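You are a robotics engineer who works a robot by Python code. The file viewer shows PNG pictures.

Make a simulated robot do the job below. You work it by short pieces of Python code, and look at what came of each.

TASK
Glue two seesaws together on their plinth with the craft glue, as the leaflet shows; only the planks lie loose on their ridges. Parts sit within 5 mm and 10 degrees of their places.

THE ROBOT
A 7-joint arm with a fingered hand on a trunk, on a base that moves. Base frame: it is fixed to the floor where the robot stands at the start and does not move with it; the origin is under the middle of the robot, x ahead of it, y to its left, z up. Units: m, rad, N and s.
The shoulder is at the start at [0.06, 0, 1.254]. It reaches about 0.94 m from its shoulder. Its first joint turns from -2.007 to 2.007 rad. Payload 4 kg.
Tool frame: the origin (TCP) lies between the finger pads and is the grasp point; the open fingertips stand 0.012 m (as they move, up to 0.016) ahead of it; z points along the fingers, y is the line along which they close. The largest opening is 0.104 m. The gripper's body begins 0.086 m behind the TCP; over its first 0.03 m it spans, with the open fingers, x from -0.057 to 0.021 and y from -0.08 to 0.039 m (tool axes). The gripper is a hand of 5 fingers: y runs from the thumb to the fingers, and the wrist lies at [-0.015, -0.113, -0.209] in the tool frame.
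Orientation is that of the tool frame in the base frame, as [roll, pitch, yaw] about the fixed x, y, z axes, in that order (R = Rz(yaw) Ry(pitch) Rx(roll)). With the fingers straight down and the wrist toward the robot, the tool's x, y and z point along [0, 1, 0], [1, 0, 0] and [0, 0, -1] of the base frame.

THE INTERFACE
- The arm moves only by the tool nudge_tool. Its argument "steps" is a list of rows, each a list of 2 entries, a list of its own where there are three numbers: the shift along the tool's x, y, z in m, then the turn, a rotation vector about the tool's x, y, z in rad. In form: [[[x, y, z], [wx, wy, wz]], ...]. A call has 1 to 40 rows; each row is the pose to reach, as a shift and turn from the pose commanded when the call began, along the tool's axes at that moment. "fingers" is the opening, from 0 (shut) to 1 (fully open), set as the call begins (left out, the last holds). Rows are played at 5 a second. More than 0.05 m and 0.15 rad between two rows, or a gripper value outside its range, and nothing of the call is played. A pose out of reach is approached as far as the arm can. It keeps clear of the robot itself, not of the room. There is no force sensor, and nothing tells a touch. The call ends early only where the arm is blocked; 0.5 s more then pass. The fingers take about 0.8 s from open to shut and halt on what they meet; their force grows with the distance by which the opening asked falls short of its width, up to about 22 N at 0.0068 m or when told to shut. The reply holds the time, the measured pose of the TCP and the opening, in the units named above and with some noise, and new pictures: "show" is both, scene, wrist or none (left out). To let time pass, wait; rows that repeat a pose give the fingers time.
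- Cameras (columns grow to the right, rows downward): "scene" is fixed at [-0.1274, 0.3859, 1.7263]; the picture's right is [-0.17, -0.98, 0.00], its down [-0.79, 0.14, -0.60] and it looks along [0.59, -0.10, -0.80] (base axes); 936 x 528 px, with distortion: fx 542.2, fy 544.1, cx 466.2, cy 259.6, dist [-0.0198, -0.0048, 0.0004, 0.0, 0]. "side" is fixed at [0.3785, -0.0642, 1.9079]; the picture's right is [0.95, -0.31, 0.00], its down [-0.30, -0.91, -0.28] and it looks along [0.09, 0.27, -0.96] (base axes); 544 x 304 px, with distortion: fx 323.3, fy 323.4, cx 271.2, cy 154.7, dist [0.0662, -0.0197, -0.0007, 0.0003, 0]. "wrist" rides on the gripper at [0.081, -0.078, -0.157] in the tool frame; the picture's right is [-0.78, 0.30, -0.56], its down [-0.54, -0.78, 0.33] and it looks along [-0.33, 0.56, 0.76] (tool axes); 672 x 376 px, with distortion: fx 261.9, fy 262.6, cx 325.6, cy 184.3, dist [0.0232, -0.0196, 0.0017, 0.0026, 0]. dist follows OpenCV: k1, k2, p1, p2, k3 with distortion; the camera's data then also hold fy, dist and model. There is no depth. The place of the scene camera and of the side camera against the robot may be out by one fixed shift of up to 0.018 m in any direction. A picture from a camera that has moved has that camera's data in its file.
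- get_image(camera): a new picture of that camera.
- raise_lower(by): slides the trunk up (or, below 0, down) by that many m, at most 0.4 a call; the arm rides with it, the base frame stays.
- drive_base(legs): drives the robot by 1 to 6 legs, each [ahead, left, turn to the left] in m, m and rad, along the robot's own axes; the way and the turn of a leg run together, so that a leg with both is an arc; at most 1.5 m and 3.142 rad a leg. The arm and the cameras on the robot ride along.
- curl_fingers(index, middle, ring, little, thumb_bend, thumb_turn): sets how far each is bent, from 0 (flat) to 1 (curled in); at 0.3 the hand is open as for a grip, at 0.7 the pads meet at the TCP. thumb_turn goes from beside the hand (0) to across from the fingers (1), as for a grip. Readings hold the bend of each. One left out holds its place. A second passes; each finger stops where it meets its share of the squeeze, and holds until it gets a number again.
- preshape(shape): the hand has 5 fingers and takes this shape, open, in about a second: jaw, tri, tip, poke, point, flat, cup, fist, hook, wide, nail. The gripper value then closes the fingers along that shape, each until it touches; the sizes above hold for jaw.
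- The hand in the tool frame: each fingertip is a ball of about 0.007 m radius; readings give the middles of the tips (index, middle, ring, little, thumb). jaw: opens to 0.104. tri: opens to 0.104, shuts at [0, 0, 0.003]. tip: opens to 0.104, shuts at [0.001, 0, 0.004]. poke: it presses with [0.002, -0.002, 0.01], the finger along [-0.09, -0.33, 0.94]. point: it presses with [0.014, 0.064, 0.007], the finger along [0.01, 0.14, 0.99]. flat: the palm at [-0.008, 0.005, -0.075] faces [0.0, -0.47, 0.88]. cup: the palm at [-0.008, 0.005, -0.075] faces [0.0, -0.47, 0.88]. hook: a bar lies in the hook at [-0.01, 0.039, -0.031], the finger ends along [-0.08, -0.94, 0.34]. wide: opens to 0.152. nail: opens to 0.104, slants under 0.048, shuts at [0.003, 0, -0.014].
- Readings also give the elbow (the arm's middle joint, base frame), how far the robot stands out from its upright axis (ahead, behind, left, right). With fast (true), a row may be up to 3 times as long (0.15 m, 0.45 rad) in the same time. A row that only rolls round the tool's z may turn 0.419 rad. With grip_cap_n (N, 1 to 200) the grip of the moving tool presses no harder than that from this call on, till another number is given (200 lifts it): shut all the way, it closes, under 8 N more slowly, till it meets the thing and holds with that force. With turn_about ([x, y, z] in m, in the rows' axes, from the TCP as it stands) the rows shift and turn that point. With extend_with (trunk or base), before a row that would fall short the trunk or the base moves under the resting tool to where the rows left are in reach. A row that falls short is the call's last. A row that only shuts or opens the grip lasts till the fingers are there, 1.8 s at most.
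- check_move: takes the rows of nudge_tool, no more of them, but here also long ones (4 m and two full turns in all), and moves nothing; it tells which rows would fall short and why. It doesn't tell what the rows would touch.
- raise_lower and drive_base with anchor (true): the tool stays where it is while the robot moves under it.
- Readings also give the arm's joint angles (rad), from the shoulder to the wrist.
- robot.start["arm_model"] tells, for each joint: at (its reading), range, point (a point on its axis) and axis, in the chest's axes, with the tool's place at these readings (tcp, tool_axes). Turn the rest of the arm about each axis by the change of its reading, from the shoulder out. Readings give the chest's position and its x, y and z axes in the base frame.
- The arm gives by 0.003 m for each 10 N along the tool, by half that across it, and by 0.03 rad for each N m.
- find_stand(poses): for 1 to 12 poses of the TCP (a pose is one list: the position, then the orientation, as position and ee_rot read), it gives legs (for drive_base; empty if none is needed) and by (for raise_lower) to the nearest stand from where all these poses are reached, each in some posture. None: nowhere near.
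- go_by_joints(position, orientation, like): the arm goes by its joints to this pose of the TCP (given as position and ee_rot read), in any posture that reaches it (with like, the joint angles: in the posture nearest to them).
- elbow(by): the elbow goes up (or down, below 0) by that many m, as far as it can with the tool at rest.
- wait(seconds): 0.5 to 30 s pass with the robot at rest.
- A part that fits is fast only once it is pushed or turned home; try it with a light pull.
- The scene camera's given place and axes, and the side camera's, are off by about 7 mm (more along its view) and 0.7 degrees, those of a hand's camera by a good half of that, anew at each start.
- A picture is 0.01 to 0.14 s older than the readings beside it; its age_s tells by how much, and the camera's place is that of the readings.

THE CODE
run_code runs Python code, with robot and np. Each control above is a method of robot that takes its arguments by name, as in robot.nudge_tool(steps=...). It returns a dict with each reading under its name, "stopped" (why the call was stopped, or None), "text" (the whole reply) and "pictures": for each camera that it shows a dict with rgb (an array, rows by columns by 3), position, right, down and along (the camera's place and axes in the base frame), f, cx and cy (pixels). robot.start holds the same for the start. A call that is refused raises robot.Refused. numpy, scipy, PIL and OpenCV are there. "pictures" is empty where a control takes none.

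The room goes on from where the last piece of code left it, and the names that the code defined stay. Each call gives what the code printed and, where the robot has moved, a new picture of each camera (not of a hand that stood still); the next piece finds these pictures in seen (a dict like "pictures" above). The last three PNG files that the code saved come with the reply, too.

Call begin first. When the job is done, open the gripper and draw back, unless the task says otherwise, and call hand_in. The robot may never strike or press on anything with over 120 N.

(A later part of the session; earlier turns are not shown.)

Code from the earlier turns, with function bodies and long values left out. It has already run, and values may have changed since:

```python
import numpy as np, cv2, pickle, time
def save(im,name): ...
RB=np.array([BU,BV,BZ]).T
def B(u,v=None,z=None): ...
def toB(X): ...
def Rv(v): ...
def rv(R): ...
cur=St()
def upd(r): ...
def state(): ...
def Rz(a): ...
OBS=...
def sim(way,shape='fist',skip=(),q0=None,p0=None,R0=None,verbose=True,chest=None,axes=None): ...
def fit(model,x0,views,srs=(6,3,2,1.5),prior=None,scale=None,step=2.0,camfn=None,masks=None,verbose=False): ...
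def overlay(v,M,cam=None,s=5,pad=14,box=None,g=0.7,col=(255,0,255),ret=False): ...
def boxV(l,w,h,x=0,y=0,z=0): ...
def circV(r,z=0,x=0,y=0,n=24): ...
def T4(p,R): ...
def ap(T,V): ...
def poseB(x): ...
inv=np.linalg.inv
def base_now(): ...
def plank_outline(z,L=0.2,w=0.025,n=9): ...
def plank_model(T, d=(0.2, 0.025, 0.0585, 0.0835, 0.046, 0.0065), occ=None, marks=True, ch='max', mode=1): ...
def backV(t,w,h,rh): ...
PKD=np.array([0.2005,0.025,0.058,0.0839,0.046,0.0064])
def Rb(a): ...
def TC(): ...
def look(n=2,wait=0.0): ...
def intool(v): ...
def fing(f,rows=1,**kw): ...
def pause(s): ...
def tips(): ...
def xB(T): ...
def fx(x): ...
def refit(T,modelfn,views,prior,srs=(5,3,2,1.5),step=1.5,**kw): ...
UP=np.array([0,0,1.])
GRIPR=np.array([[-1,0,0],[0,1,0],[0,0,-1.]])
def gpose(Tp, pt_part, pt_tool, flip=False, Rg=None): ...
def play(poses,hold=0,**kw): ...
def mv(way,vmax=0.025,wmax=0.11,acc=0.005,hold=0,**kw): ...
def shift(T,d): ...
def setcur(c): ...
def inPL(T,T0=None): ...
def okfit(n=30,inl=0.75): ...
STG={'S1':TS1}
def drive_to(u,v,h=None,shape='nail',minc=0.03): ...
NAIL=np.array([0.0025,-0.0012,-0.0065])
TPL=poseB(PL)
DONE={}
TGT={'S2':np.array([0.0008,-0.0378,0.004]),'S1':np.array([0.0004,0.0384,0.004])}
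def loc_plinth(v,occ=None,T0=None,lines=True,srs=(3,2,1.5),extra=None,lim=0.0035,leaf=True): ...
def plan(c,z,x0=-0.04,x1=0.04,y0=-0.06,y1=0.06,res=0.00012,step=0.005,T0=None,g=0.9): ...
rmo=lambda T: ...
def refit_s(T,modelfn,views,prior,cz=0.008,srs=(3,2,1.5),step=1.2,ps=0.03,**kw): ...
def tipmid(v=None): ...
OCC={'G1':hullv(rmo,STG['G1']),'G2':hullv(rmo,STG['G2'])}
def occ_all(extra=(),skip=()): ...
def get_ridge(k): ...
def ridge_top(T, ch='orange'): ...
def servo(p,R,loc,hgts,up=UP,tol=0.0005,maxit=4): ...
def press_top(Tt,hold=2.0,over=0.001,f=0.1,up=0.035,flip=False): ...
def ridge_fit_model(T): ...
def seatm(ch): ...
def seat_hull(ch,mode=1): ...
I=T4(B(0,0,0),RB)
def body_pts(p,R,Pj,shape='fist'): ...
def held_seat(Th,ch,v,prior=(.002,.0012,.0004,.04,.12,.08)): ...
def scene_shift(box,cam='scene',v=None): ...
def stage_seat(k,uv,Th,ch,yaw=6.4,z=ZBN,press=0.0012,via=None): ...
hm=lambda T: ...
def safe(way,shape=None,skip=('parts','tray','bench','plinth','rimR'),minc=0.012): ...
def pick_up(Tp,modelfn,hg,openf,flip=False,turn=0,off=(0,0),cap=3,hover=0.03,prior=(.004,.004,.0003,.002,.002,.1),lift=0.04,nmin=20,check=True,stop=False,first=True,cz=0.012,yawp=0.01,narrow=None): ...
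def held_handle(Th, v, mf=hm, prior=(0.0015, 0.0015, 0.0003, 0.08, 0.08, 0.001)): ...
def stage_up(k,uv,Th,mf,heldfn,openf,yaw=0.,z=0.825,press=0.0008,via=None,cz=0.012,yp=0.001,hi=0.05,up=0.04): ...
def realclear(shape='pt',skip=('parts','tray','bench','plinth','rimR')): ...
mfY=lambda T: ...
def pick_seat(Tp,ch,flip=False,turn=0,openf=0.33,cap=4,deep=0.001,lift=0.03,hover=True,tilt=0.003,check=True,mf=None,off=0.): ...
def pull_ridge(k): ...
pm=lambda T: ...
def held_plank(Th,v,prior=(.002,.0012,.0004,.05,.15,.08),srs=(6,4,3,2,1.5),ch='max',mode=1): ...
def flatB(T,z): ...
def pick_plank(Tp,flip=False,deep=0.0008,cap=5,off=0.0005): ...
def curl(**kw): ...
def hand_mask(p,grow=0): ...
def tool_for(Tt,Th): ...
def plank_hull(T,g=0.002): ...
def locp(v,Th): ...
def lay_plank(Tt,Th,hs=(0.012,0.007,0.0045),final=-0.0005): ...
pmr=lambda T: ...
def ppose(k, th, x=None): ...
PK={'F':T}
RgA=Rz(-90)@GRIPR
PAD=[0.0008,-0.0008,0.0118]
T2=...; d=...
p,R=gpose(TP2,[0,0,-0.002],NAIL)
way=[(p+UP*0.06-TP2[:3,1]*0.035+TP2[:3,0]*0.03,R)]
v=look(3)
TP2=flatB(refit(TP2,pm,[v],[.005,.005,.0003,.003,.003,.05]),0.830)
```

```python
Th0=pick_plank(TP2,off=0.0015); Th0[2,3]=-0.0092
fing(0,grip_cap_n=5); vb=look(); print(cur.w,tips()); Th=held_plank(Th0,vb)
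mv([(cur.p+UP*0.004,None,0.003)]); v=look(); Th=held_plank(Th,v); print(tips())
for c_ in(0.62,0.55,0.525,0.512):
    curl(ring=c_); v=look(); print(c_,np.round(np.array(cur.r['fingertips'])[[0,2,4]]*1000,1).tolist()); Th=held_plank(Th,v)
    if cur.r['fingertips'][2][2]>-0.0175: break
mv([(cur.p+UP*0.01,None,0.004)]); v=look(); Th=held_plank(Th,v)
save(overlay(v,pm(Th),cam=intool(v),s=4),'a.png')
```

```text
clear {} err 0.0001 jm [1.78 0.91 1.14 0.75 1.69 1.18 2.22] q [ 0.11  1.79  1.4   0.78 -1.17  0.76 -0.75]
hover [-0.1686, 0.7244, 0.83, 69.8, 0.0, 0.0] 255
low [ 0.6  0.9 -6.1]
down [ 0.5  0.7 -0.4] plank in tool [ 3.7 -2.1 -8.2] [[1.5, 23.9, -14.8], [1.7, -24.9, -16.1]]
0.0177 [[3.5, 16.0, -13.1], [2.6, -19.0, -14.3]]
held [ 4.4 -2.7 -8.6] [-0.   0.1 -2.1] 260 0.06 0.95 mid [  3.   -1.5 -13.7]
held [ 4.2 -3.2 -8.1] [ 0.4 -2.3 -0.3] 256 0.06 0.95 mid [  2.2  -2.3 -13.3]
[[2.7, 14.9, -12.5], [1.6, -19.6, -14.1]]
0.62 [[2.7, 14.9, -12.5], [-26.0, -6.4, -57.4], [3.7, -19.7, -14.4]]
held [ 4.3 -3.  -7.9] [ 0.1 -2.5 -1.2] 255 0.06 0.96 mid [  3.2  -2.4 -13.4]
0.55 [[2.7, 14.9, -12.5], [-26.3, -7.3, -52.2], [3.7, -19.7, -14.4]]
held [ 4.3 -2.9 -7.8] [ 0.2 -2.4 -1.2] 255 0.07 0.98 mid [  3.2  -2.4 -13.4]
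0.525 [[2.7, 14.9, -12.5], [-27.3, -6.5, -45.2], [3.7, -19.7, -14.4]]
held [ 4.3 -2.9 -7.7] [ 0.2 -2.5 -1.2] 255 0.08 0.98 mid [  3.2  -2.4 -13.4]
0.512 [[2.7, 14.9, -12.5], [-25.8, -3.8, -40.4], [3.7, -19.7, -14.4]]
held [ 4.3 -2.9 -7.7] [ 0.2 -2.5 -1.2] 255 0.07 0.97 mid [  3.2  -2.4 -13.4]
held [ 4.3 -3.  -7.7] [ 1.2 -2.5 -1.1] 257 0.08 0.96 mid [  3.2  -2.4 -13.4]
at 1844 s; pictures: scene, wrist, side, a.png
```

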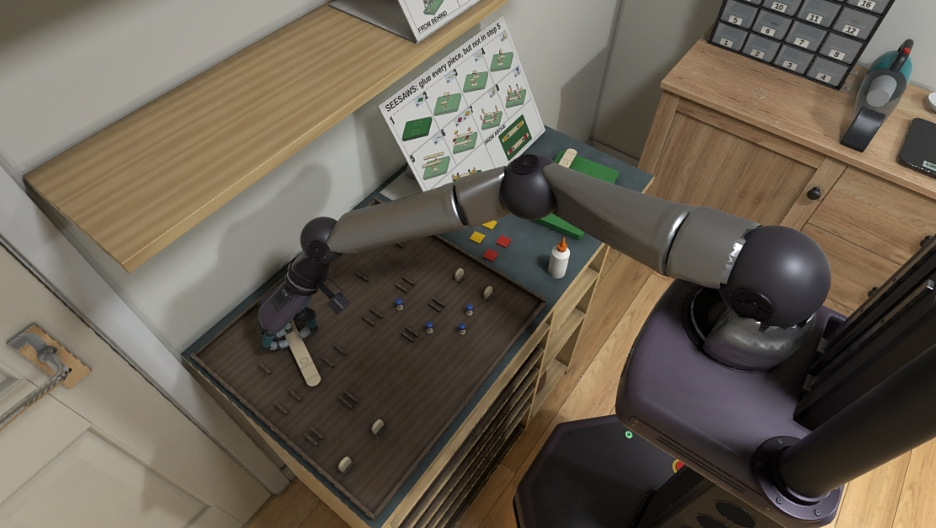

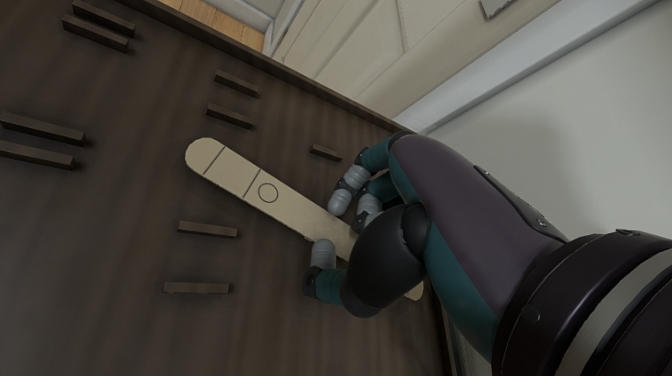

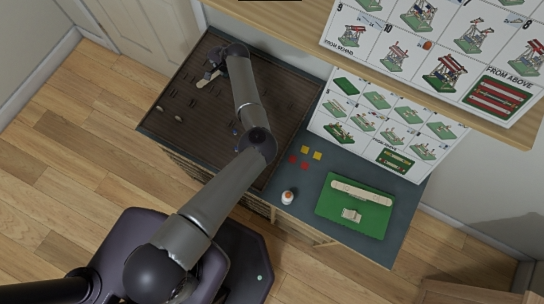

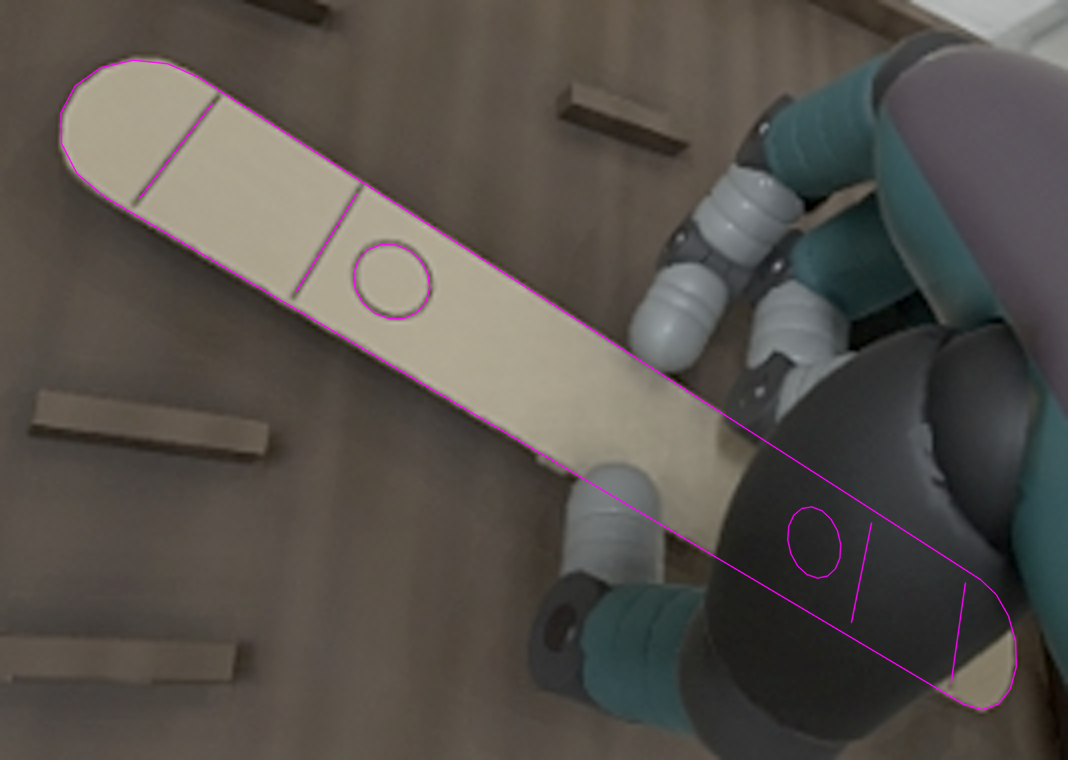

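```python
Th[2,3]=-0.008
way=[(cur.p+UP*0.05,None,0.01),(B(-0.10,0.68,0.905),Rb(130)),(B(0.0,0.68,0.91),Rb(98))]; safe(way,'pn'); mv(way,vmax=0.02,wmax=0.08,acc=0.003); v=look(); Th=held_plank(Th,v); okfit(100); assert abs(rv(GRIPR.T@Th[:3,:3])[1])<0.12
drive_to(0.20,-0.09,shape='pn',minc=0.025); print(base_now()); v=look(); Th=held_plank(Th,v); okfit(100); state()
```

```text
clear {'shelf': 0.073} err 0.0002 jm [1.51 0.9  1.16 0.75 0.76 1.22 1.56] q [ 0.45  1.32  0.95  1.61 -2.1   0.68  1.44]
held [ 4.4 -3.2 -7.7] [ 2.3 -5.5 -1.3] 248 0.06 0.94 mid [  3.2  -2.4 -13.4]
base [ 0.195 -0.087  0.768]
(np.float64(0.19459122740434548), np.float64(-0.08684442536668838), 0.768)
held [ 4.4 -3.2 -7.6] [ 2.4 -5.5 -1.3] 248 0.07 0.93 mid [  3.2  -2.4 -13.4]
t 1852.1 tcpB [0.0654 0.5445 0.9114] rpy [-180.     0.1  141. ] w 0.0201 q [ 0.49  1.39  1.04  1.61 -2.14  0.75  1.39] elbowB [0.356 0.276 1.299] chest z 1.235
at 1852 s; pictures: scene, wrist, side
```

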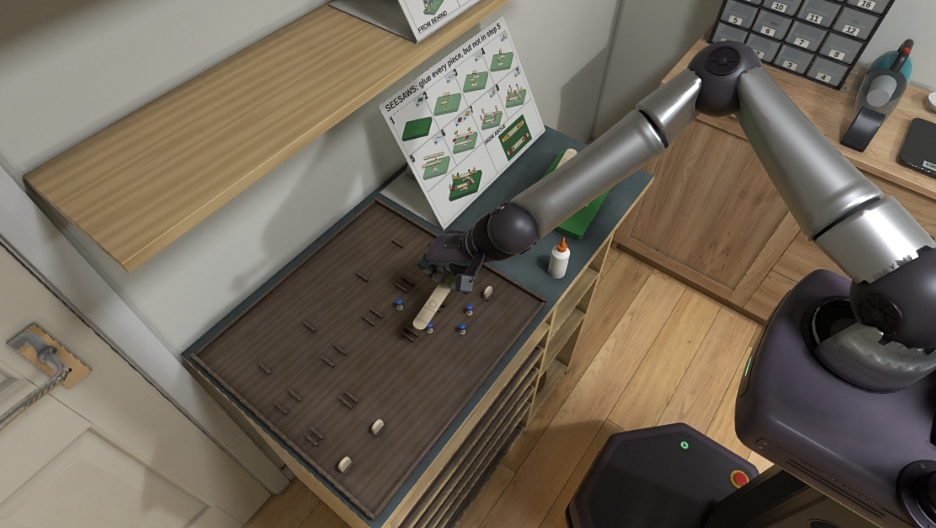

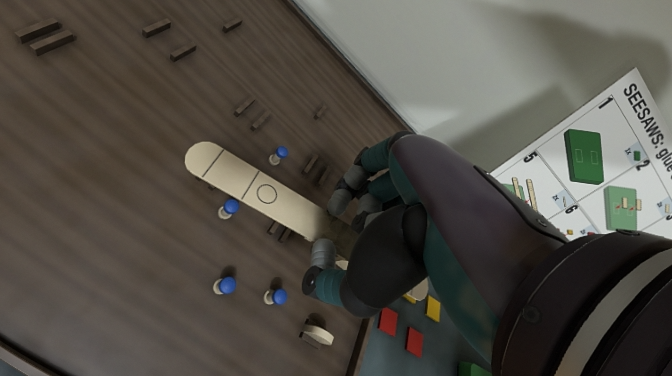

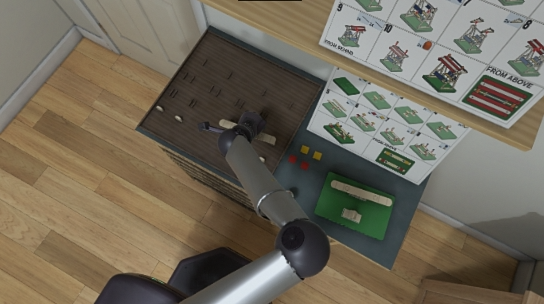

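```python
Th[2,3]=-0.0079
p,R=tool_for(TGT['PN'],Th)
way=[(B(0.30,0.545,0.915),R),(B(0.46,0.53,0.91),R),(p+UP*0.045,R),(p+UP*0.024,R,0.008)]
safe(way,'pn',skip=('parts','tray','bench','plinth','rimR','seesaws')); mv(way,vmax=0.02,acc=0.003); v=look(3)
Th=held_plank(Th,v,prior=(.002,.0012,.0003,.05,.1,.08),ch='r'); okfit(100); c=locp(v,Th); print(inPL(c['T']@Th),np.round(loc_plinth.d*1000,1),fit.n,loc_plinth.nl)
Th,c=lay_plank(TGT['PN'],Th,final=-0.0008)
save(overlay(c,pm(c['T']@Th)+rmo(DONE['G1'])+pm(PK['F']),s=4),'a.png'); state()
```

```text
clear {'bottle': 0.049} err 0.0001 jm [0.6  1.13 1.38 1.02 0.74 1.31 1.66] q [ 1.34  1.58  1.16  1.34 -1.2   0.59 -0.3 ]
held [ 4.5 -3.4 -7.7] [ 2.1 -9.1 -1.4] 258 0.07 0.93 mid [  3.2  -2.4 -13.4]
[2.2, -36.6, 48.9, 0.2, -0.3, -3.6] [ 0.1  0.  -0.8] 165 27
held [ 4.5 -3.4 -7.7] [ 2.1 -9.1 -1.4] 259 0.06 0.92 mid [  3.2  -2.4 -13.4]
   plank [2.1, -36.9, 38.5, -0.2, 0.0, 0.1]
held [ 4.5 -3.4 -7.7] [ 2.1 -9.3 -1.4] 260 0.06 0.93 mid [  3.2  -2.4 -13.4]
   plank [1.3, -36.1, 33.3, -0.2, -0.0, -0.0]
held [ 4.5 -3.4 -7.7] [ 2.1 -9.3 -1.4] 260 0.06 0.95 mid [  3.2  -2.4 -13.4]
   plank [1.7, -37.0, 30.7, 0.2, 0.0, -0.1]
held [ 4.4 -3.3 -7.8] [ 4.6 -0.3 -0.9] 253 0.07 0.96 mid [  3.2  -2.4 -13.4]
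   plank [3.4, -37.0, 26.0, 0.3, 2.5, 9.1]
t 1863.9 tcpB [0.4892 0.4772 0.859 ] rpy [-178.2   -9.5  141.1] w 0.0201 q [ 1.34  1.66  1.19  1.26 -1.13  0.64 -0.41] elbowB [0.533 0.054 1.2  ] chest z 1.2328
at 1864 s; pictures: scene, wrist, side, a.png
```

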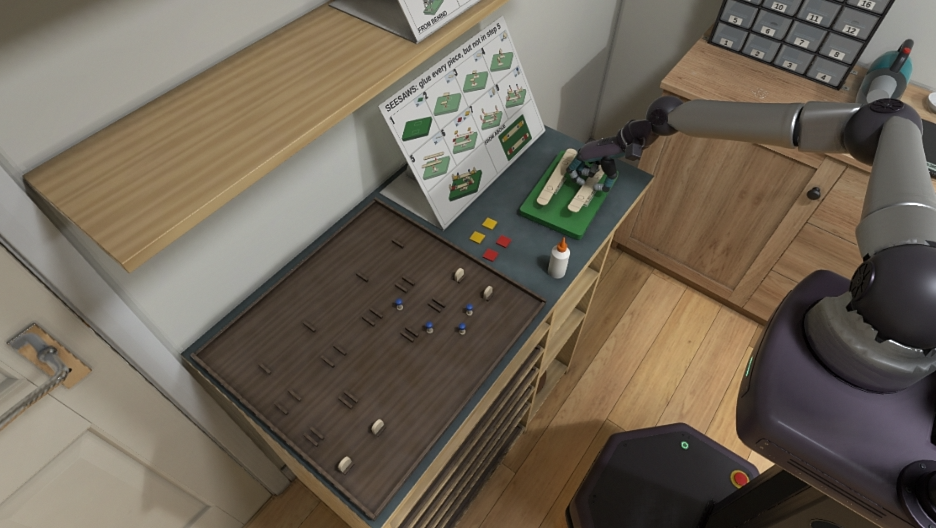

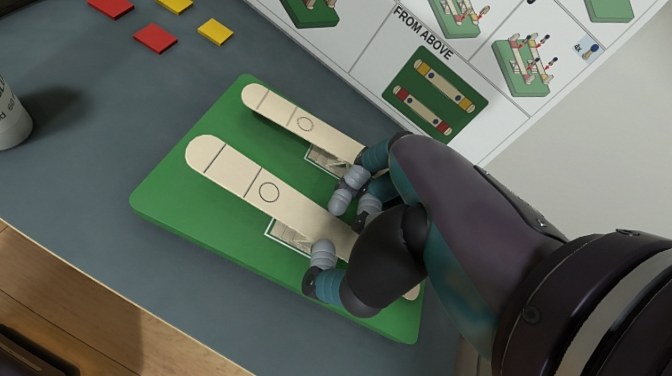

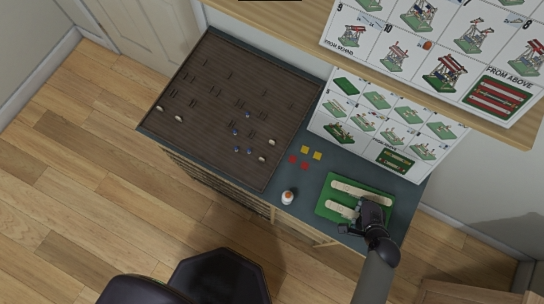

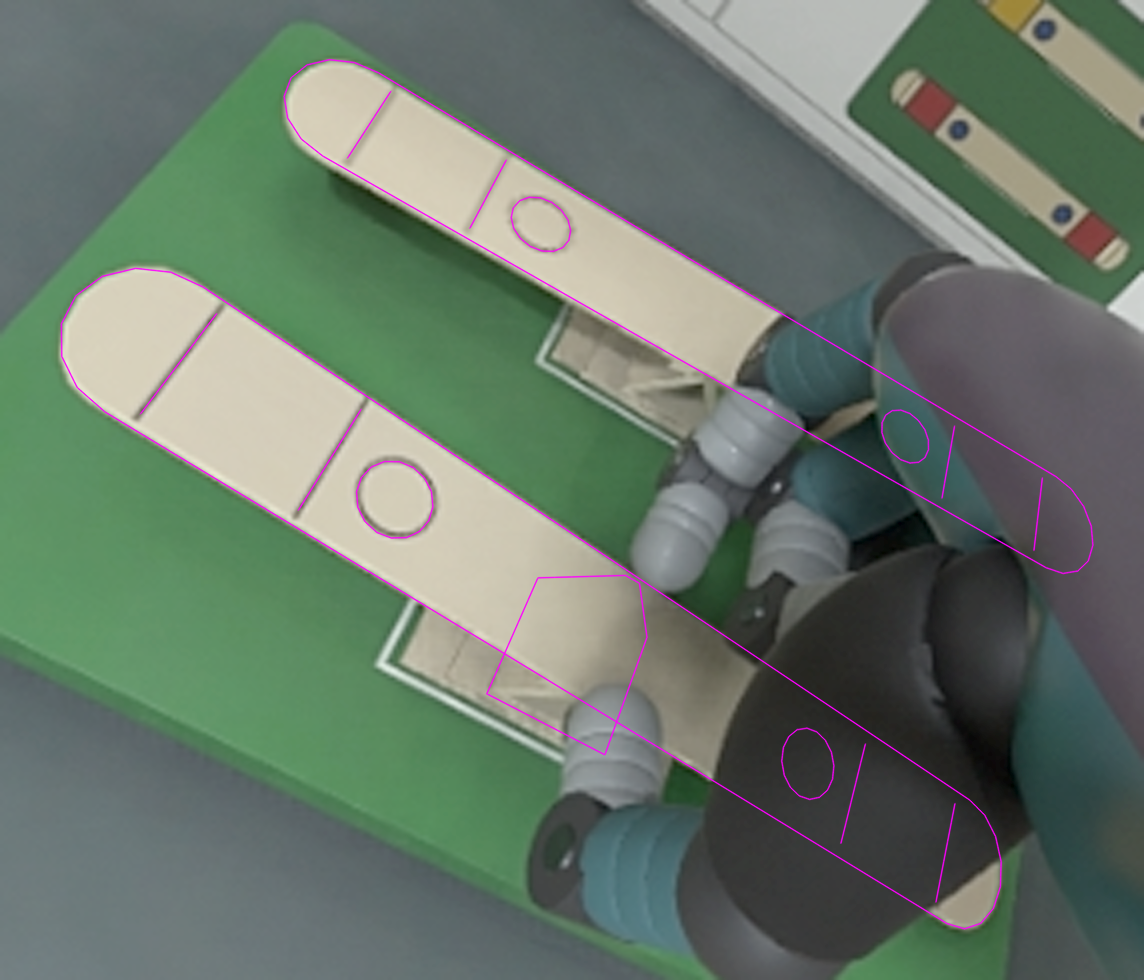

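```python
def pmeas():
    global Th
    z0=Th[2,3]; v=look(); Th=held_plank(Th,v,prior=(.001,.001,.0001,.02,.06,.04),srs=(5,3,1.5),ch='r'); Th[2,3]=z0; okfit(100); c=locp(v,Th); print('   plank',inPL(c['T']@Th)); return c
p,R=tool_for(shift(TGT['PN'],[-0.0003,-0.0003,0.0028]),Th); mv([(cur.p+UP*0.002,None,0.003),(p,R,0.004)],wmax=0.05); c=pmeas()
p,R=tool_for(shift(TGT['PN'],[-0.0005,-0.0003,0.0016]),Th); mv([(p,R,0.003)],hold=1); c=pmeas()
p,R=tool_for(shift(TGT['PN'],[-0.0005,-0.0003,0.0006]),Th); mv([(p,R,0.003)],hold=1); c=pmeas()
```

```text
held [ 4.3 -2.9 -7.8] [ 2.7 -4.7 -1.9] 265 0.07 0.94 mid [  2.9  -1.5 -13.2]
   plank [1.3, -36.9, 27.3, -1.0, -1.8, -4.5]
held [ 4.3 -2.9 -7.8] [ 2.3 -6.8 -2. ] 261 0.06 0.94 mid [  2.9  -1.5 -13.2]
   plank [2.5, -37.4, 28.2, -0.1, -0.3, -2.1]
held [ 4.3 -2.9 -7.8] [ 2.9 -5.5 -2. ] 261 0.06 0.95 mid [  2.9  -1.5 -13.2]
   plank [1.5, -37.4, 26.9, -0.1, 0.6, 1.2]
at 1872 s; pictures: scene, wrist, side
```

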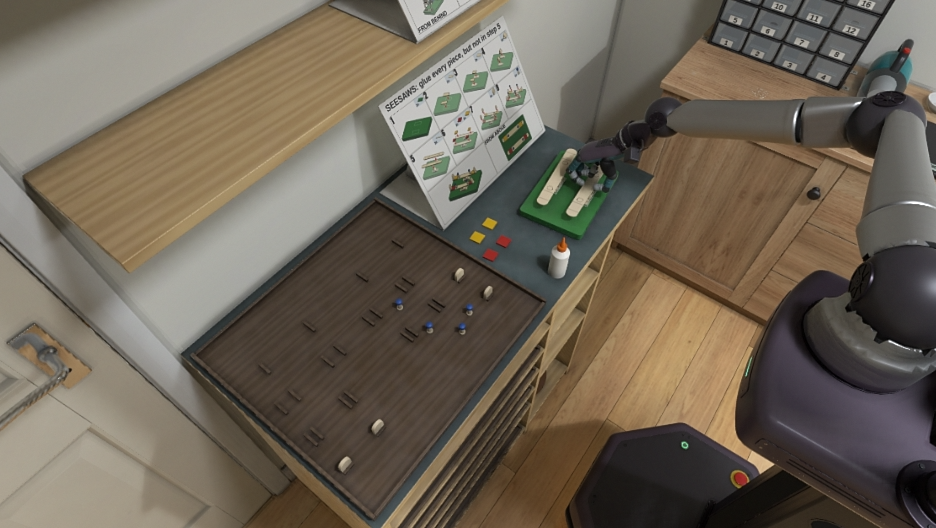

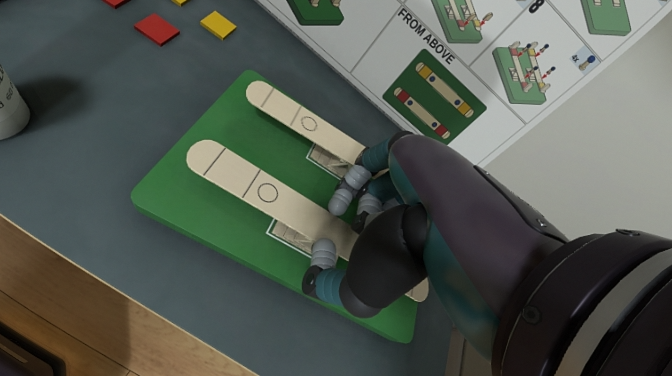

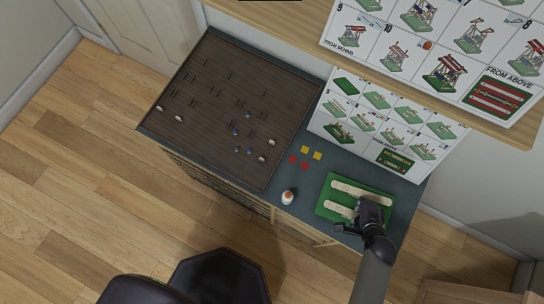

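```python
fing(0.33); pause(1); mv([(cur.p+UP*0.045,None,0.008)]); v=look(3)
PK['N']=TGT['PN']
def find_plank(k,c,ths=None,mf=None,occ=None,pr=(.002,.002,.0004,.015,.1,.05)):
    x=inPL(PK[k]); T0=shift(TPL,[x[0]/1000,x[1]/1000,0.0262])@T4([0,0,0],Rz(x[3])); best=None; mf=mf or pmr
    for th in(ths if ths is not None else (np.radians(x[5]),0,0.23,-0.23,0.12,-0.12)):
        try:
            T=refit(T0@T4([0,0,0],Rv([0,th,0])),mf,[c],list(pr),srs=(6,4,2.5,1.5)); sc_=fit.n*fit.inl
            if best is None or sc_>best[0]+5: best=(sc_,T)
        except Exception as e: pass
    print('plank',k,inPL(best[1]),best[0]); find_plank.sc=best[0]; return best[1]
OCC['PN']=plank_hull(TGT['PN'],0.008); c=loc_plinth(v,occ=occ_all())
for k in'NF': PK[k]=find_plank(k,c); OCC['P'+k]=plank_hull(PK[k],0.003)
save(overlay(c,pm(PK['N'])+pm(PK['F']),s=4),'a.png')
```

```text
plank N [1.9, -38.0, 26.3, 0.3, 2.3, -0.7] 238.0
plank F [2.2, 37.1, 26.2, 3.1, 2.6, -0.0] 180.0
at 1877 s; pictures: scene, wrist, side, a.png
```

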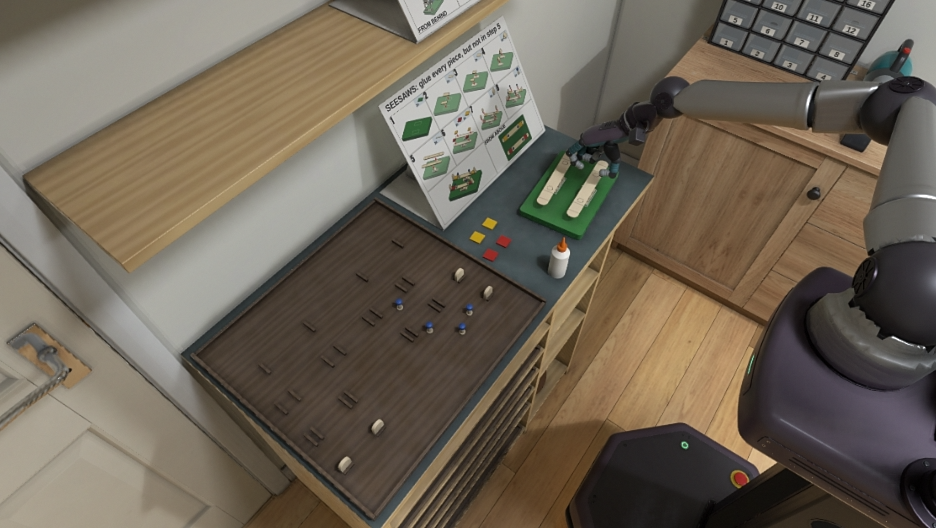

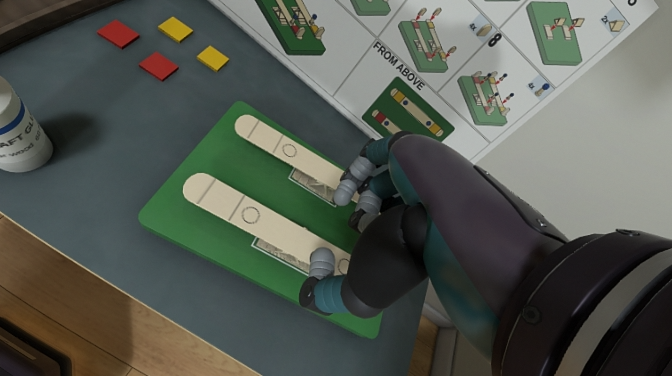

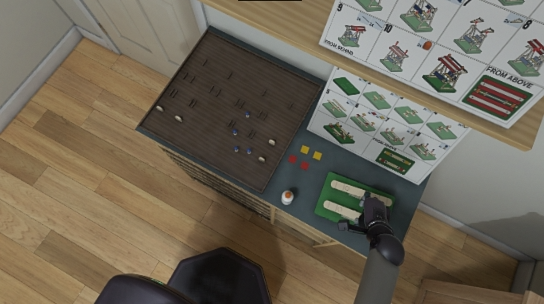

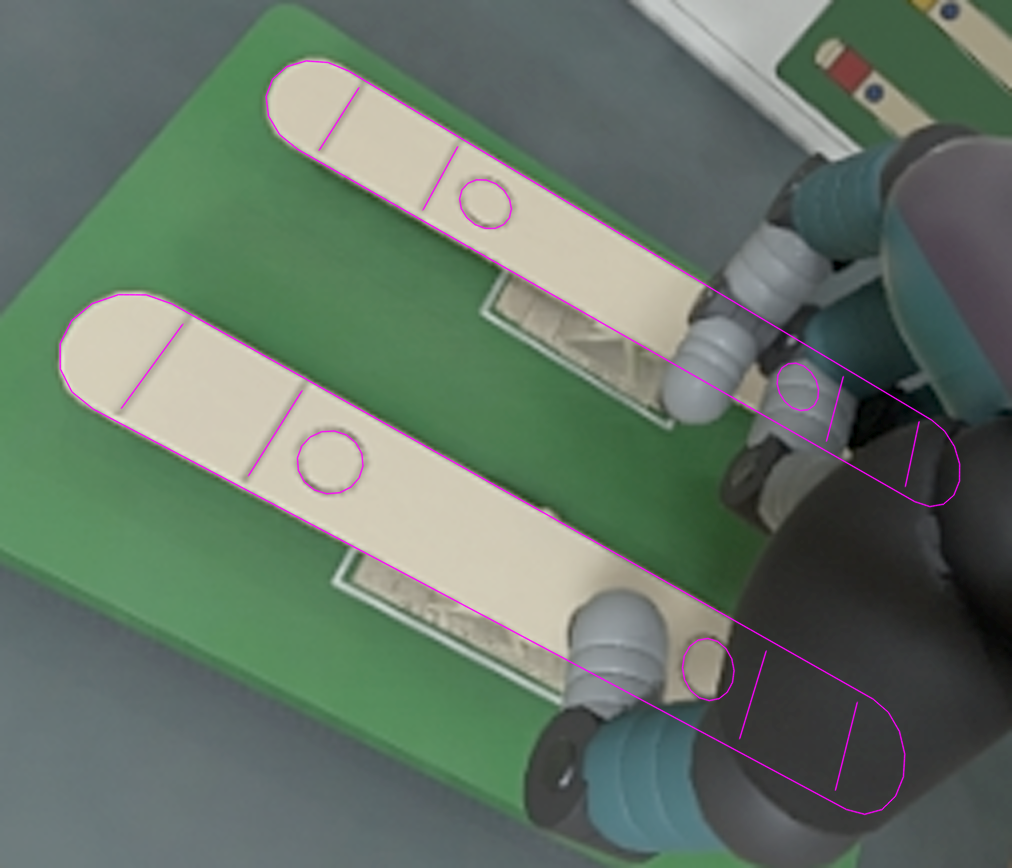

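```python
RID={'N':'G1','F':'G2'}; GL={'N':{},'F':{}}
def pmo(T,occ=None,marks=True):
    L,w,x1,x2,xc,rc=PKD
    M=plank_model(T,PKD,occ=occ,marks=marks,ch='orange'); M[0]['V']=ap(T,np.vstack([plank_outline(0,0.2002,w),plank_outline(-0.002,0.2002,w)])); M[0]['thr']=4
    return M
def rot_about(k,th):
    Tr=DONE[RID[k]]; P=ap(Tr,[[np.sign(th)*0.0015,0,0.020]])[0]; Rw=Rv(Tr[:3,1]*th); return T4(P-Rw@P,Rw)
def tilt_of(T): return float(-np.arcsin(T[:3,0]@TPL[:3,2]))
def lev(k,T=None):
    T=PK[k] if T is None else T; x=inPL(inv(rot_about(k,tilt_of(T)))@T); return shift(TPL,[x[0]/1000,x[1]/1000,0.0261])@T4([0,0,0],Rz(x[3]))
def tilted(k,th,L=None): return rot_about(k,th)@(lev(k) if L is None else L)
def partV(kind,g=0.):
    if kind=='seat': return boxV(0.025+2*g,0.025+2*g,-0.004-2*g,z=g)
    if kind=='back': return backV(0.006+2*g,0.022+2*g,0.028+g,0.011+g)
    return np.vstack([circV(0.006+g,0,n=10),circV(0.006+g,0.0255+g,n=10)])
def pocc(k,T,g=0.001): return [ap(T@Tr,partV(kind,g)) for Tr,kind in GL[k].values()]
def setpk(k,T,g=0.003):
    PK[k]=T; OCC['P'+k]=plank_hull(T,g)
    for n in [n for n in OBS if n.startswith('s'+k+'_')]: OBS.pop(n)
    def box(T,c,h): return (toB(ap(T,[c])[0]),h,RB.T@T[:3,:3])
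    OBS['s'+k+'_plank']=box(T,[0,0,-0.001],(0.1,0.0125,0.001))
    for n,(Tr,kind) in GL[k].items():
        OCC[n]=ap(T@Tr,partV(kind,g)); V=partV(kind); OBS['s'+k+'_'+n]=box(T@Tr,(V.max(0)+V.min(0))/2,(V.max(0)-V.min(0))/2)
def fit_plank(k,c,T0=None,extra=(),pr=(.0015,.0015,.0003,.003,.06,.02),srs=(4,2.5,1.5),marks=True):
    T0=PK[k] if T0 is None else T0; o='F' if k=='N' else 'N'
    occ=pocc(k,T0)+list(extra)+(([plank_hull(PK[o],0.001)]+pocc(o,PK[o])) if k=='F' else [])
    return refit(T0,lambda T:pmo(T,occ,marks),[c],list(pr),srs=srs)
OBS.pop('seesaws',None)
for k in'NF':
    T=fit_plank(k,c,lev(k)); print(k,inPL(T),fit.n,fit.inl); setpk(k,T)
SK=('parts','tray','bench','plinth','rimR')
def sskip(*ks): return SK+tuple(n for n in OBS if n[0]=='s' and n[1:3] in[k+'_' for k in ks])
u0,v0,h0=base_now()
for uv in((0.195,-0.087),(0.26,-0.08),(0.30,-0.07)):
    d=B(uv[0]-u0,uv[1]-v0,0); ch=np.array(cur.r['chest position'])+d; print(uv)
    for k,x,ths in(('F',0.0875,(-0.25,0.4)),('N',0.0875,(-0.25,0.4)),('N',-0.0875,(0.35,-0.25)),('F',-0.0875,(0.35,-0.25))):
        way=[gpose(tilted(k,th),[x,0,0.0],NAIL) for th in(0,)+ths]; print(k,x,end=' ')
        sim(way,'pn',skip=sskip('N','F'),p0=cur.p+d,chest=ch)
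```

```text
N [1.9, -37.6, 26.2, 0.7, 0.1, 0.3] 213 0.9812206572769953
F [2.1, 37.8, 26.1, 3.0, 0.1, 0.0] 160 1.0
(0.195, -0.087)
F 0.0875 clear {'leaflet': 0.072} err 0.148 jm [0.64 0.82 0.93 0.   1.49 0.7  1.83] q [ 0.65  1.88  1.63  0.03 -0.76  1.31 -1.17]
N 0.0875 clear {} err 0.0002 jm [0.6  0.82 1.13 0.57 1.33 0.97 2.12] q [ 1.19  1.88  1.43  0.61 -0.85  1.03 -0.88]
N -0.0875 clear {'bottle': 0.024} err 0.0002 jm [0.57 1.07 1.37 0.94 0.38 1.41 2.09] q [ 1.23  1.56  0.98  1.71 -2.48  0.6   0.91]
F -0.0875 clear {'bottle': 0.013} err 0.0001 jm [0.65 1.   1.28 1.18 0.59 1.33 2.07] q [ 0.96  1.46  0.84  1.48 -2.28  0.43  0.93]
(0.26, -0.08)
F 0.0875 clear {'leaflet': 0.072} err 0.0002 jm [0.65 0.81 1.11 0.54 1.28 1.04 2.2 ] q [ 1.01  1.89  1.45  0.57 -0.86  0.96 -0.81]
N 0.0875 clear {} err 0.0002 jm [0.6  0.86 1.26 0.94 0.87 1.18 2.31] q [ 1.31  1.85  1.3   0.97 -0.88  0.83 -0.69]
N -0.0875 clear {'bottle': 0.024} err 0.0002 jm [0.61 1.12 1.43 0.84 0.28 1.26 1.92] q [ 1.15  1.58  0.99  1.82 -2.58  0.75  1.08]
F -0.0875 clear {'bottle': 0.013} err 0.0001 jm [0.64 1.08 1.39 1.07 0.46 1.45 1.87] q [ 0.89  1.46  0.86  1.58 -2.41  0.56  1.13]
(0.3, -0.07)
F 0.0875 clear {'leaflet': 0.072} err 0.0002 jm [0.67 0.84 1.21 0.79 1.03 1.18 2.33] q [ 1.1   1.87  1.36  0.83 -0.89  0.83 -0.67]
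N 0.0875 clear {} err 0.0001 jm [0.58 0.87 1.31 1.01 0.66 1.28 2.27] q [ 1.37  1.83  1.25  1.16 -0.95  0.73 -0.57]
N -0.0875 clear {'bottle': 0.024} err 0.0001 jm [0.61 1.09 1.43 0.77 0.23 1.15 1.85] q [ 1.1   1.62  1.    1.88 -2.63  0.86  1.15]
F -0.0875 clear {'bottle': 0.013} err 0.0002 jm [0.63 1.14 1.42 1.01 0.4  1.34 1.81] q [ 0.86  1.49  0.9   1.65 -2.46  0.66  1.2 ]
at 1877 s; pictures: none, as the robot has not moved
```

```python
way=[(cur.p+UP*0.06,None),(B(0.33,0.56,0.99),Rb(96.4))]; safe(way); mv(way)
drive_to(0.252,-0.09,shape='pn'); print(base_now())
Th,v=pick_seat(STG['R2'],'red',off=-0.0007,deep=0.0003); state()
pause(2); Th=held_seat(Th,'red',look())
```

```text
clear {'sN_plank': 0.074} err 0.0 jm [0.57 1.19 1.31 1.12 1.41 1.29 2.51] q [ 0.97  1.2   1.03  1.53 -1.46  0.47  0.49]
base [ 0.253 -0.092  0.766]
(np.float64(0.25263057065797745), np.float64(-0.09223651537772151), 0.766)
clear {'bottle': 0.031, 'sN_plank': 0.079, 'sF_plank': 0.059} err 0.0 jm [1.04 1.22 1.61 1.09 0.63 1.53 1.71] q [ 0.7   1.48  0.87  1.49 -2.23  0.48  1.29]
hover [0.2768, 0.556, 0.8235, 5.1, 0.1, 0.1] 77 0.14
low [ 0.4 -0.4 -7.7] 0.035
down [ 0.1 -0.4 -0.4] [[2.5, 23.9, -14.3], [1.8, -26.1, -15.0]]
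w 0.0197 0.0199 [[2.8, 16.8, -12.8], [2.4, -19.3, -14.8]]
held [  4.5  -2.6 -10.3] [ 0.3 -5.3  0.1] 75 0.06 0.97 s -0.025 mid [  2.6  -1.3 -13.8]
t 1891.1 tcpB [0.2784 0.5578 0.8427] rpy [-180.    -0.1  138.6] w 0.0199 q [ 0.71  1.47  0.87  1.49 -2.21  0.47  1.27] elbowB [0.478 0.232 1.27 ] chest z 1.2375
held [  4.5  -2.6 -10.3] [ 0.5 -5.2  0. ] 74 0.06 1.0 s -0.026 mid [  2.6  -1.3 -13.8]
at 1893 s; pictures: scene, wrist, side
```

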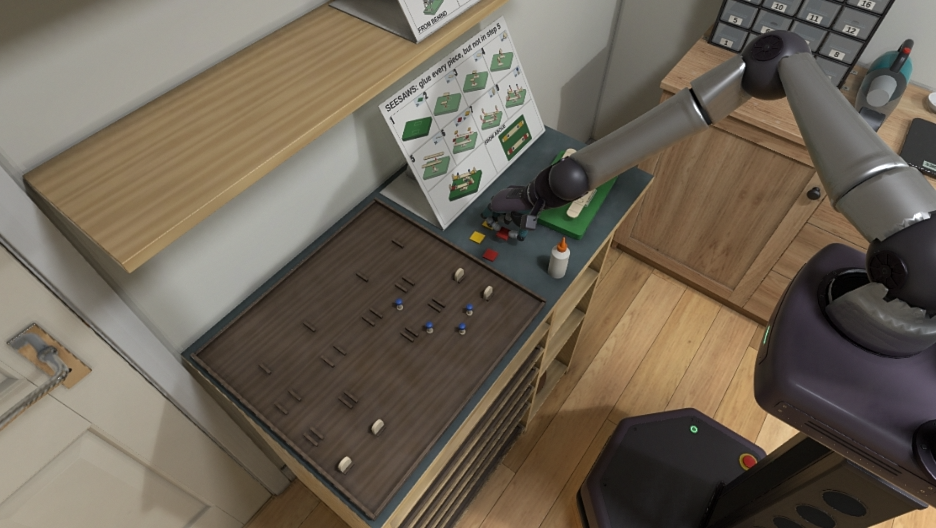

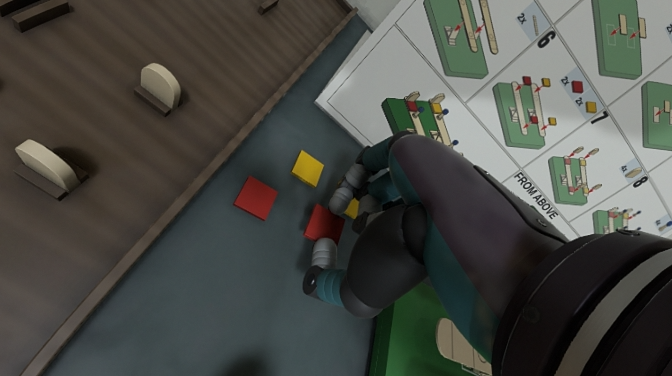

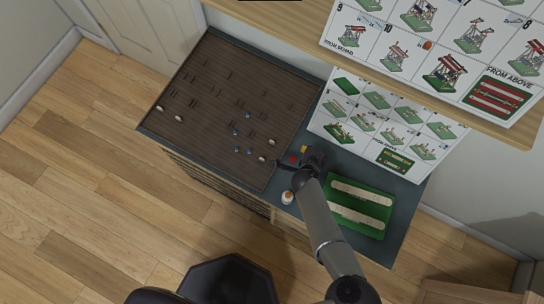

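```python
class Job: pass
J=Job()
def jstart(k,name,kind,Th,x,heldfn,y=0.):
    J.k,J.name,J.kind,J.Th,J.heldfn=k,name,kind,Th.copy(),heldfn; J.z0=Th[2,3]
    J.rel=T4([x,y,0.004 if kind=='seat' else 0.],np.eye(3)); J.s=np.sign(x); J.L=lev(k); J.th=tilt_of(PK[k])
def jmeas(th=None,held=True,free=False,say=True,n=2,wide=False):
    k=J.k; v=look(n)
    if held:
        Th=J.heldfn(J.Th,v)
        if fit.n>=12 and fit.inl>0.6: J.Th=Th
        else: print('   (held fit poor, kept)')
    hull=ap(v['T']@J.Th,partV(J.kind,0.0015)); G=tilted(k,J.th if th is None else th,J.L)
    OCC['P'+k]=plank_hull(G,0.005)
    for n_,(Tr,kind) in GL[k].items(): OCC[n_]=ap(G@Tr,partV(kind,0.005))
    c=loc_plinth(v,occ=occ_all([hull])); okfit(30,0.6); setcur(c)
    T=fit_plank(k,c,G,extra=[hull],srs=(7,4,2.5,1.5) if wide else (4,2.5,1.5)); J.n=(fit.n,round(fit.inl,2)); okfit(20,0.6); setpk(k,T); J.th=tilt_of(T); J.c=c
    J.e=inv(T@J.rel)@c['T']@J.Th; J.err=inPL(c['T']@J.Th,T@J.rel)
    if free: J.L=lev(k)
    if say: print('   t %.1f'%cur.t,'plank',inPL(T),J.n,'part err',J.err)
    return c
def jpose(th,h=0.,dx=0.,dy=0.): return tool_for(shift(tilted(J.k,th,J.L)@J.rel,[dx,dy,h]),J.Th)
def jshow(name='a.png',s=5,box=None):
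    c=J.c; M=pmo(PK[J.k])+[dict(V=ap(c['T']@J.Th,partV(J.kind)),idx='hull',col=(0,255,255))]
    save(overlay(c,M,s=s,box=box or (230,150,400,310)),name)
def hs(ch):
    def f(Th,v):
        T0=Th.copy(); T0[2,3]=J.z0
        T=refit_s(T0,seat_hull(ch),[intool(v)],(.001,.001,.0001,.03,.08,.04),cz=-0.002,masks=[hand_mask(v)])
        f.txt=(np.round(T[:3,3]*1000,1).tolist(),np.round(np.degrees(rv((GRIPR.T@T[:3,:3]))),1).tolist(),fit.n,np.round(tipmid(v)*1000,1).tolist()); print('held',*f.txt); return T
    return f
def reray(Th,z):
    c0=TC()[:3,3]; d=Th[:3,3]-c0; T=Th.copy(); T[:3,3]=c0+d*(z-c0[2])/d[2]; return T
def japproach(hi=0.955,h=0.022):
    p,R=jpose(J.th,h); n=tilted(J.k,J.th,J.L)[:3,2]; p1=p+n*((hi-p[2])/n[2])
    way=[(np.r_[cur.p[:2],max(hi,cur.p[2]+0.001)],None),(p1,R),(p,R,0.012)]
    safe(way,skip=sskip(J.k),minc=0.004); mv(way,vmax=0.03,wmax=0.12); return jmeas(free=True,wide=True)
def jservo(hs_=(0.011,0.0065),tol=0.0006,maxit=3):
    for h in hs_:
        p,R=jpose(J.th,h); mv([(p,R,0.006)]); jmeas(free=True)
    for i in range(maxit):
        e=J.e[:3,3]
        if np.hypot(e[0],e[1])<tol: break
        p,R=jpose(J.th,max(e[2]-0.0005,0.004),0.25*e[0],0.25*e[1]); mv([(p,R,0.004)]); jmeas(free=True)
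jstart('N','R2','seat',reray(Th,-0.0092),0.0707,hs('red'))
japproach(); jservo()
for h in(0.002,0.0,-0.002,-0.004):
    p,R=jpose(min(0.,h)/-0.07,max(h,0)); mv([(p,R,0.003)],hold=1); jmeas(th=max(0,-h)/0.07)
jshow()
```

```text
clear {'bottle': 0.049, 'sF_plank': 0.039} err 0.0002 jm [0.59 1.11 1.34 1.03 0.74 1.36 1.76] q [ 1.33  1.59  1.16  1.29 -1.15  0.57 -0.36]
held [4.3, -2.0, -9.2] [-0.0, -10.1, 0.0] 71 [2.6, -2.0, -14.1]
   t 1899.9 plank [2.1, -37.7, 26.8, 0.4, 0.1, -0.5] (388, 0.96) part err [1.5, -1.3, 20.4, -0.1, -0.5, -4.2]
held [4.4, -2.0, -9.2] [0.4, -11.7, -0.4] 72 [2.6, -2.0, -14.1]
   t 1901.1 plank [2.0, -37.7, 26.6, 0.4, 0.2, -0.4] (361, 0.97) part err [-1.2, -0.5, 10.6, -0.5, 0.4, -1.5]
held [4.4, -2.0, -9.2] [0.6, -12.1, -0.4] 72 [2.6, -2.0, -14.1]
   t 1901.8 plank [2.0, -37.7, 26.5, 0.3, 0.2, -0.4] (351, 0.95) part err [-0.6, 0.4, 6.3, 0.1, 0.1, -0.7]
held [4.4, -2.0, -9.2] [0.9, -12.4, -0.3] 72 [2.6, -2.0, -14.1]
   t 1902.4 plank [1.9, -37.8, 26.4, 0.3, 0.1, -0.5] (350, 0.95) part err [0.1, 0.0, 4.4, 0.3, -0.0, -0.2]
held [4.4, -2.2, -9.2] [2.0, -11.6, 0.0] 72 [2.6, -2.0, -14.1]
   t 1903.4 plank [1.7, -37.5, 26.5, 0.5, 0.1, -0.5] (354, 0.95) part err [-0.1, -0.8, 1.1, -0.2, 1.1, 1.4]
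held [4.4, -2.2, -9.2] [2.3, -11.6, 0.1] 72 [2.6, -2.0, -14.1]
   t 1904.4 plank [1.8, -37.6, 26.4, 0.4, 0.1, 1.0] (364, 0.95) part err [-0.4, 0.1, 1.3, -0.1, 0.2, -0.9]
held [4.4, -2.2, -9.2] [2.6, -11.6, 0.2] 72 [2.6, -2.0, -14.1]
   t 1905.4 plank [2.3, -37.6, 26.5, 0.4, 0.1, 3.5] (366, 0.96) part err [-0.3, -0.8, 1.8, -0.0, 0.2, -1.9]
held [4.5, -2.2, -9.2] [2.2, -12.3, 0.0] 72 [2.6, -2.0, -14.1]
   t 1906.2 plank [2.2, -37.6, 26.5, 0.4, 0.2, 4.5] (364, 0.95) part err [-0.2, 0.2, 1.5, -0.2, -0.6, -1.9]
at 1906 s; pictures: scene, wrist, side, a.png
```

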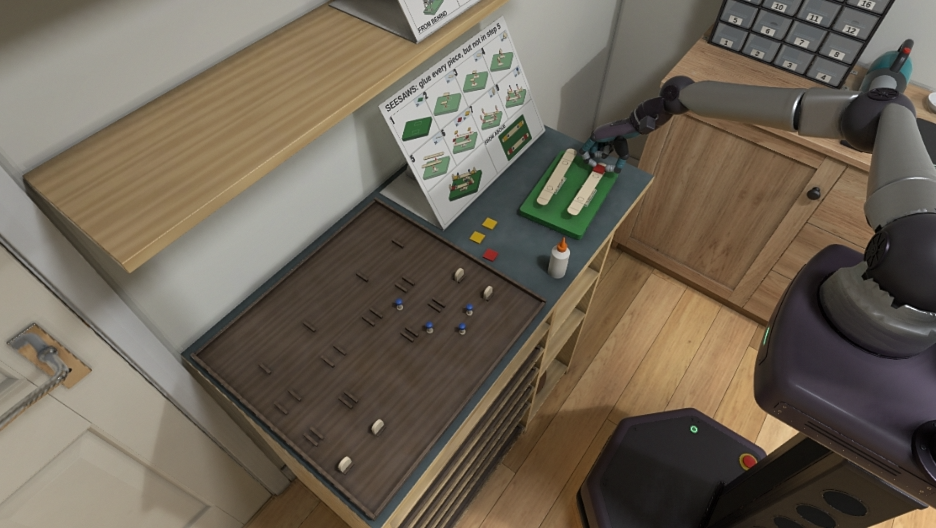

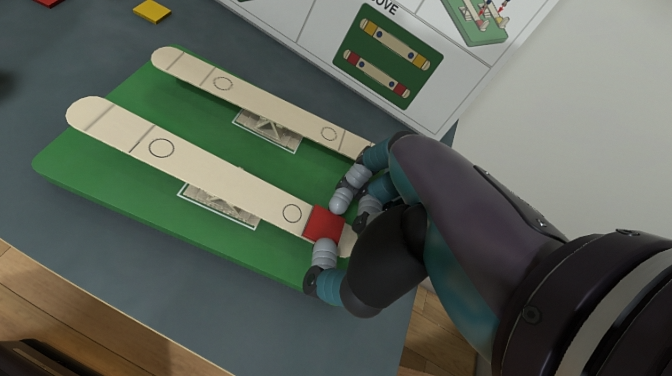

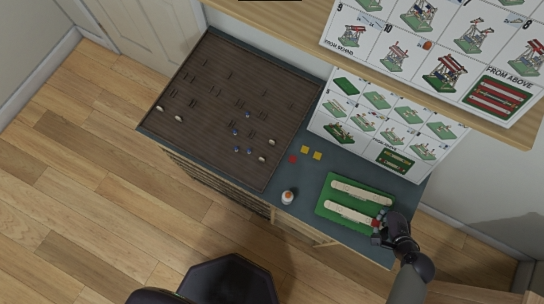

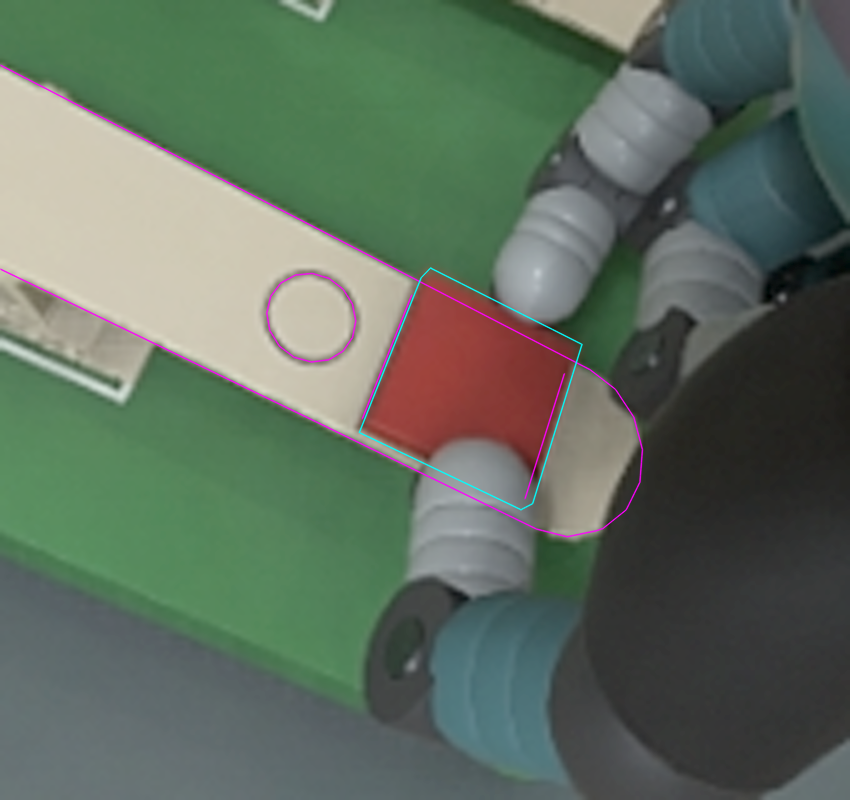

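```python
J.z0=-0.0083; J.Th=reray(J.Th,J.z0)
def jarc(th1,h=0.,step=0.015,dx=0.,dy=0.,hold=0,th0=None):
    th0=J.thc if th0 is None else th0; n=max(1,int(np.ceil(abs(th1-th0)/0.035))); way=[jpose(t,h,dx,dy) for t in np.linspace(th0,th1,n+1)[1:]]
    safe(way,skip=sskip(J.k),minc=0.0)
    m=max(2,int(np.ceil(abs(th1-th0)/step))); s=np.arange(1,m+1)/m; s=0.5*s+0.5*(0.5-0.5*np.cos(np.pi*s))
    p0,R0=jpose(th0,h,dx,dy); dp=cur.p-p0; dR=rv(R0.T@cur.R); poses=[]
    for a in s:
        p,R=jpose(th0+(th1-th0)*a,h,dx,dy); w=max(0,1-2*a); poses.append((p+dp*w,R@Rv(dR*w)))
    play(poses,hold=hold); J.thc=th1
J.thc=J.th
for d in(9,12.5,13.5,14.5):
    jarc(np.radians(d),hold=1); jmeas(th=np.radians(min(d,14)))
    if d==12.5: jshow('a.png')
jshow('b.png'); state()
```

```text
clear {'sF_plank': 0.017} err 0.0002 jm [0.65 0.92 1.26 0.97 1.9  1.16 2.41] q [ 1.29  1.78  1.3   1.01 -0.93  0.85 -0.59]
held [4.0, -1.7, -8.3] [1.8, -12.4, -0.0] 72 [2.6, -2.0, -14.1]
   t 1907.7 plank [2.4, -37.7, 26.8, 0.4, 0.1, 9.1] (357, 0.96) part err [-0.4, -0.1, -0.1, -0.1, -0.6, -0.2]
clear {'sF_plank': 0.016} err 0.0 jm [0.67 0.89 1.23 0.91 1.96 1.11 2.36] q [ 1.28  1.82  1.33  0.94 -0.88  0.9  -0.64]
held [4.1, -1.5, -8.3] [0.9, -13.6, -0.6] 72 [2.6, -2.0, -14.1]
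   t 1909.0 plank [4.6, -37.8, 26.1, -0.1, -0.0, 13.3] (355, 0.96) part err [-1.7, 0.8, 0.0, -0.0, -1.1, -2.1]
clear {'sF_plank': 0.016} err 0.0 jm [0.68 0.84 1.17 0.87 1.97 1.06 2.33] q [ 1.27  1.87  1.39  0.9  -0.9   0.94 -0.67]
held [4.1, -1.6, -8.3] [0.8, -14.2, -0.7] 72 [2.6, -2.0, -14.1]
   t 1909.8 plank [4.9, -37.6, 26.0, -0.0, -0.1, 13.5] (341, 0.97) part err [-2.1, -0.5, 0.4, 0.2, 0.0, -0.6]
clear {'sF_plank': 0.016} err 0.0 jm [0.69 0.83 1.16 0.83 1.99 1.04 2.31] q [ 1.26  1.88  1.4   0.87 -0.88  0.97 -0.69]
held [4.2, -1.6, -8.3] [0.9, -15.6, -0.9] 75 [2.9, -1.6, -14.0]
   t 1910.5 plank [4.8, -37.4, 25.9, 0.1, -0.1, 13.7] (343, 0.97) part err [-2.6, 0.2, -0.5, -0.1, 0.3, -0.6]
t 1910.5 tcpB [0.5542 0.4829 0.8455] rpy [-179.6  -28.7  140.4] w 0.0198 q [ 1.27  1.88  1.4   0.87 -0.87  0.97 -0.69] elbowB [0.573 0.07  1.134] chest z 1.2405
at 1911 s; pictures: scene, wrist, side, a.png, b.png
```

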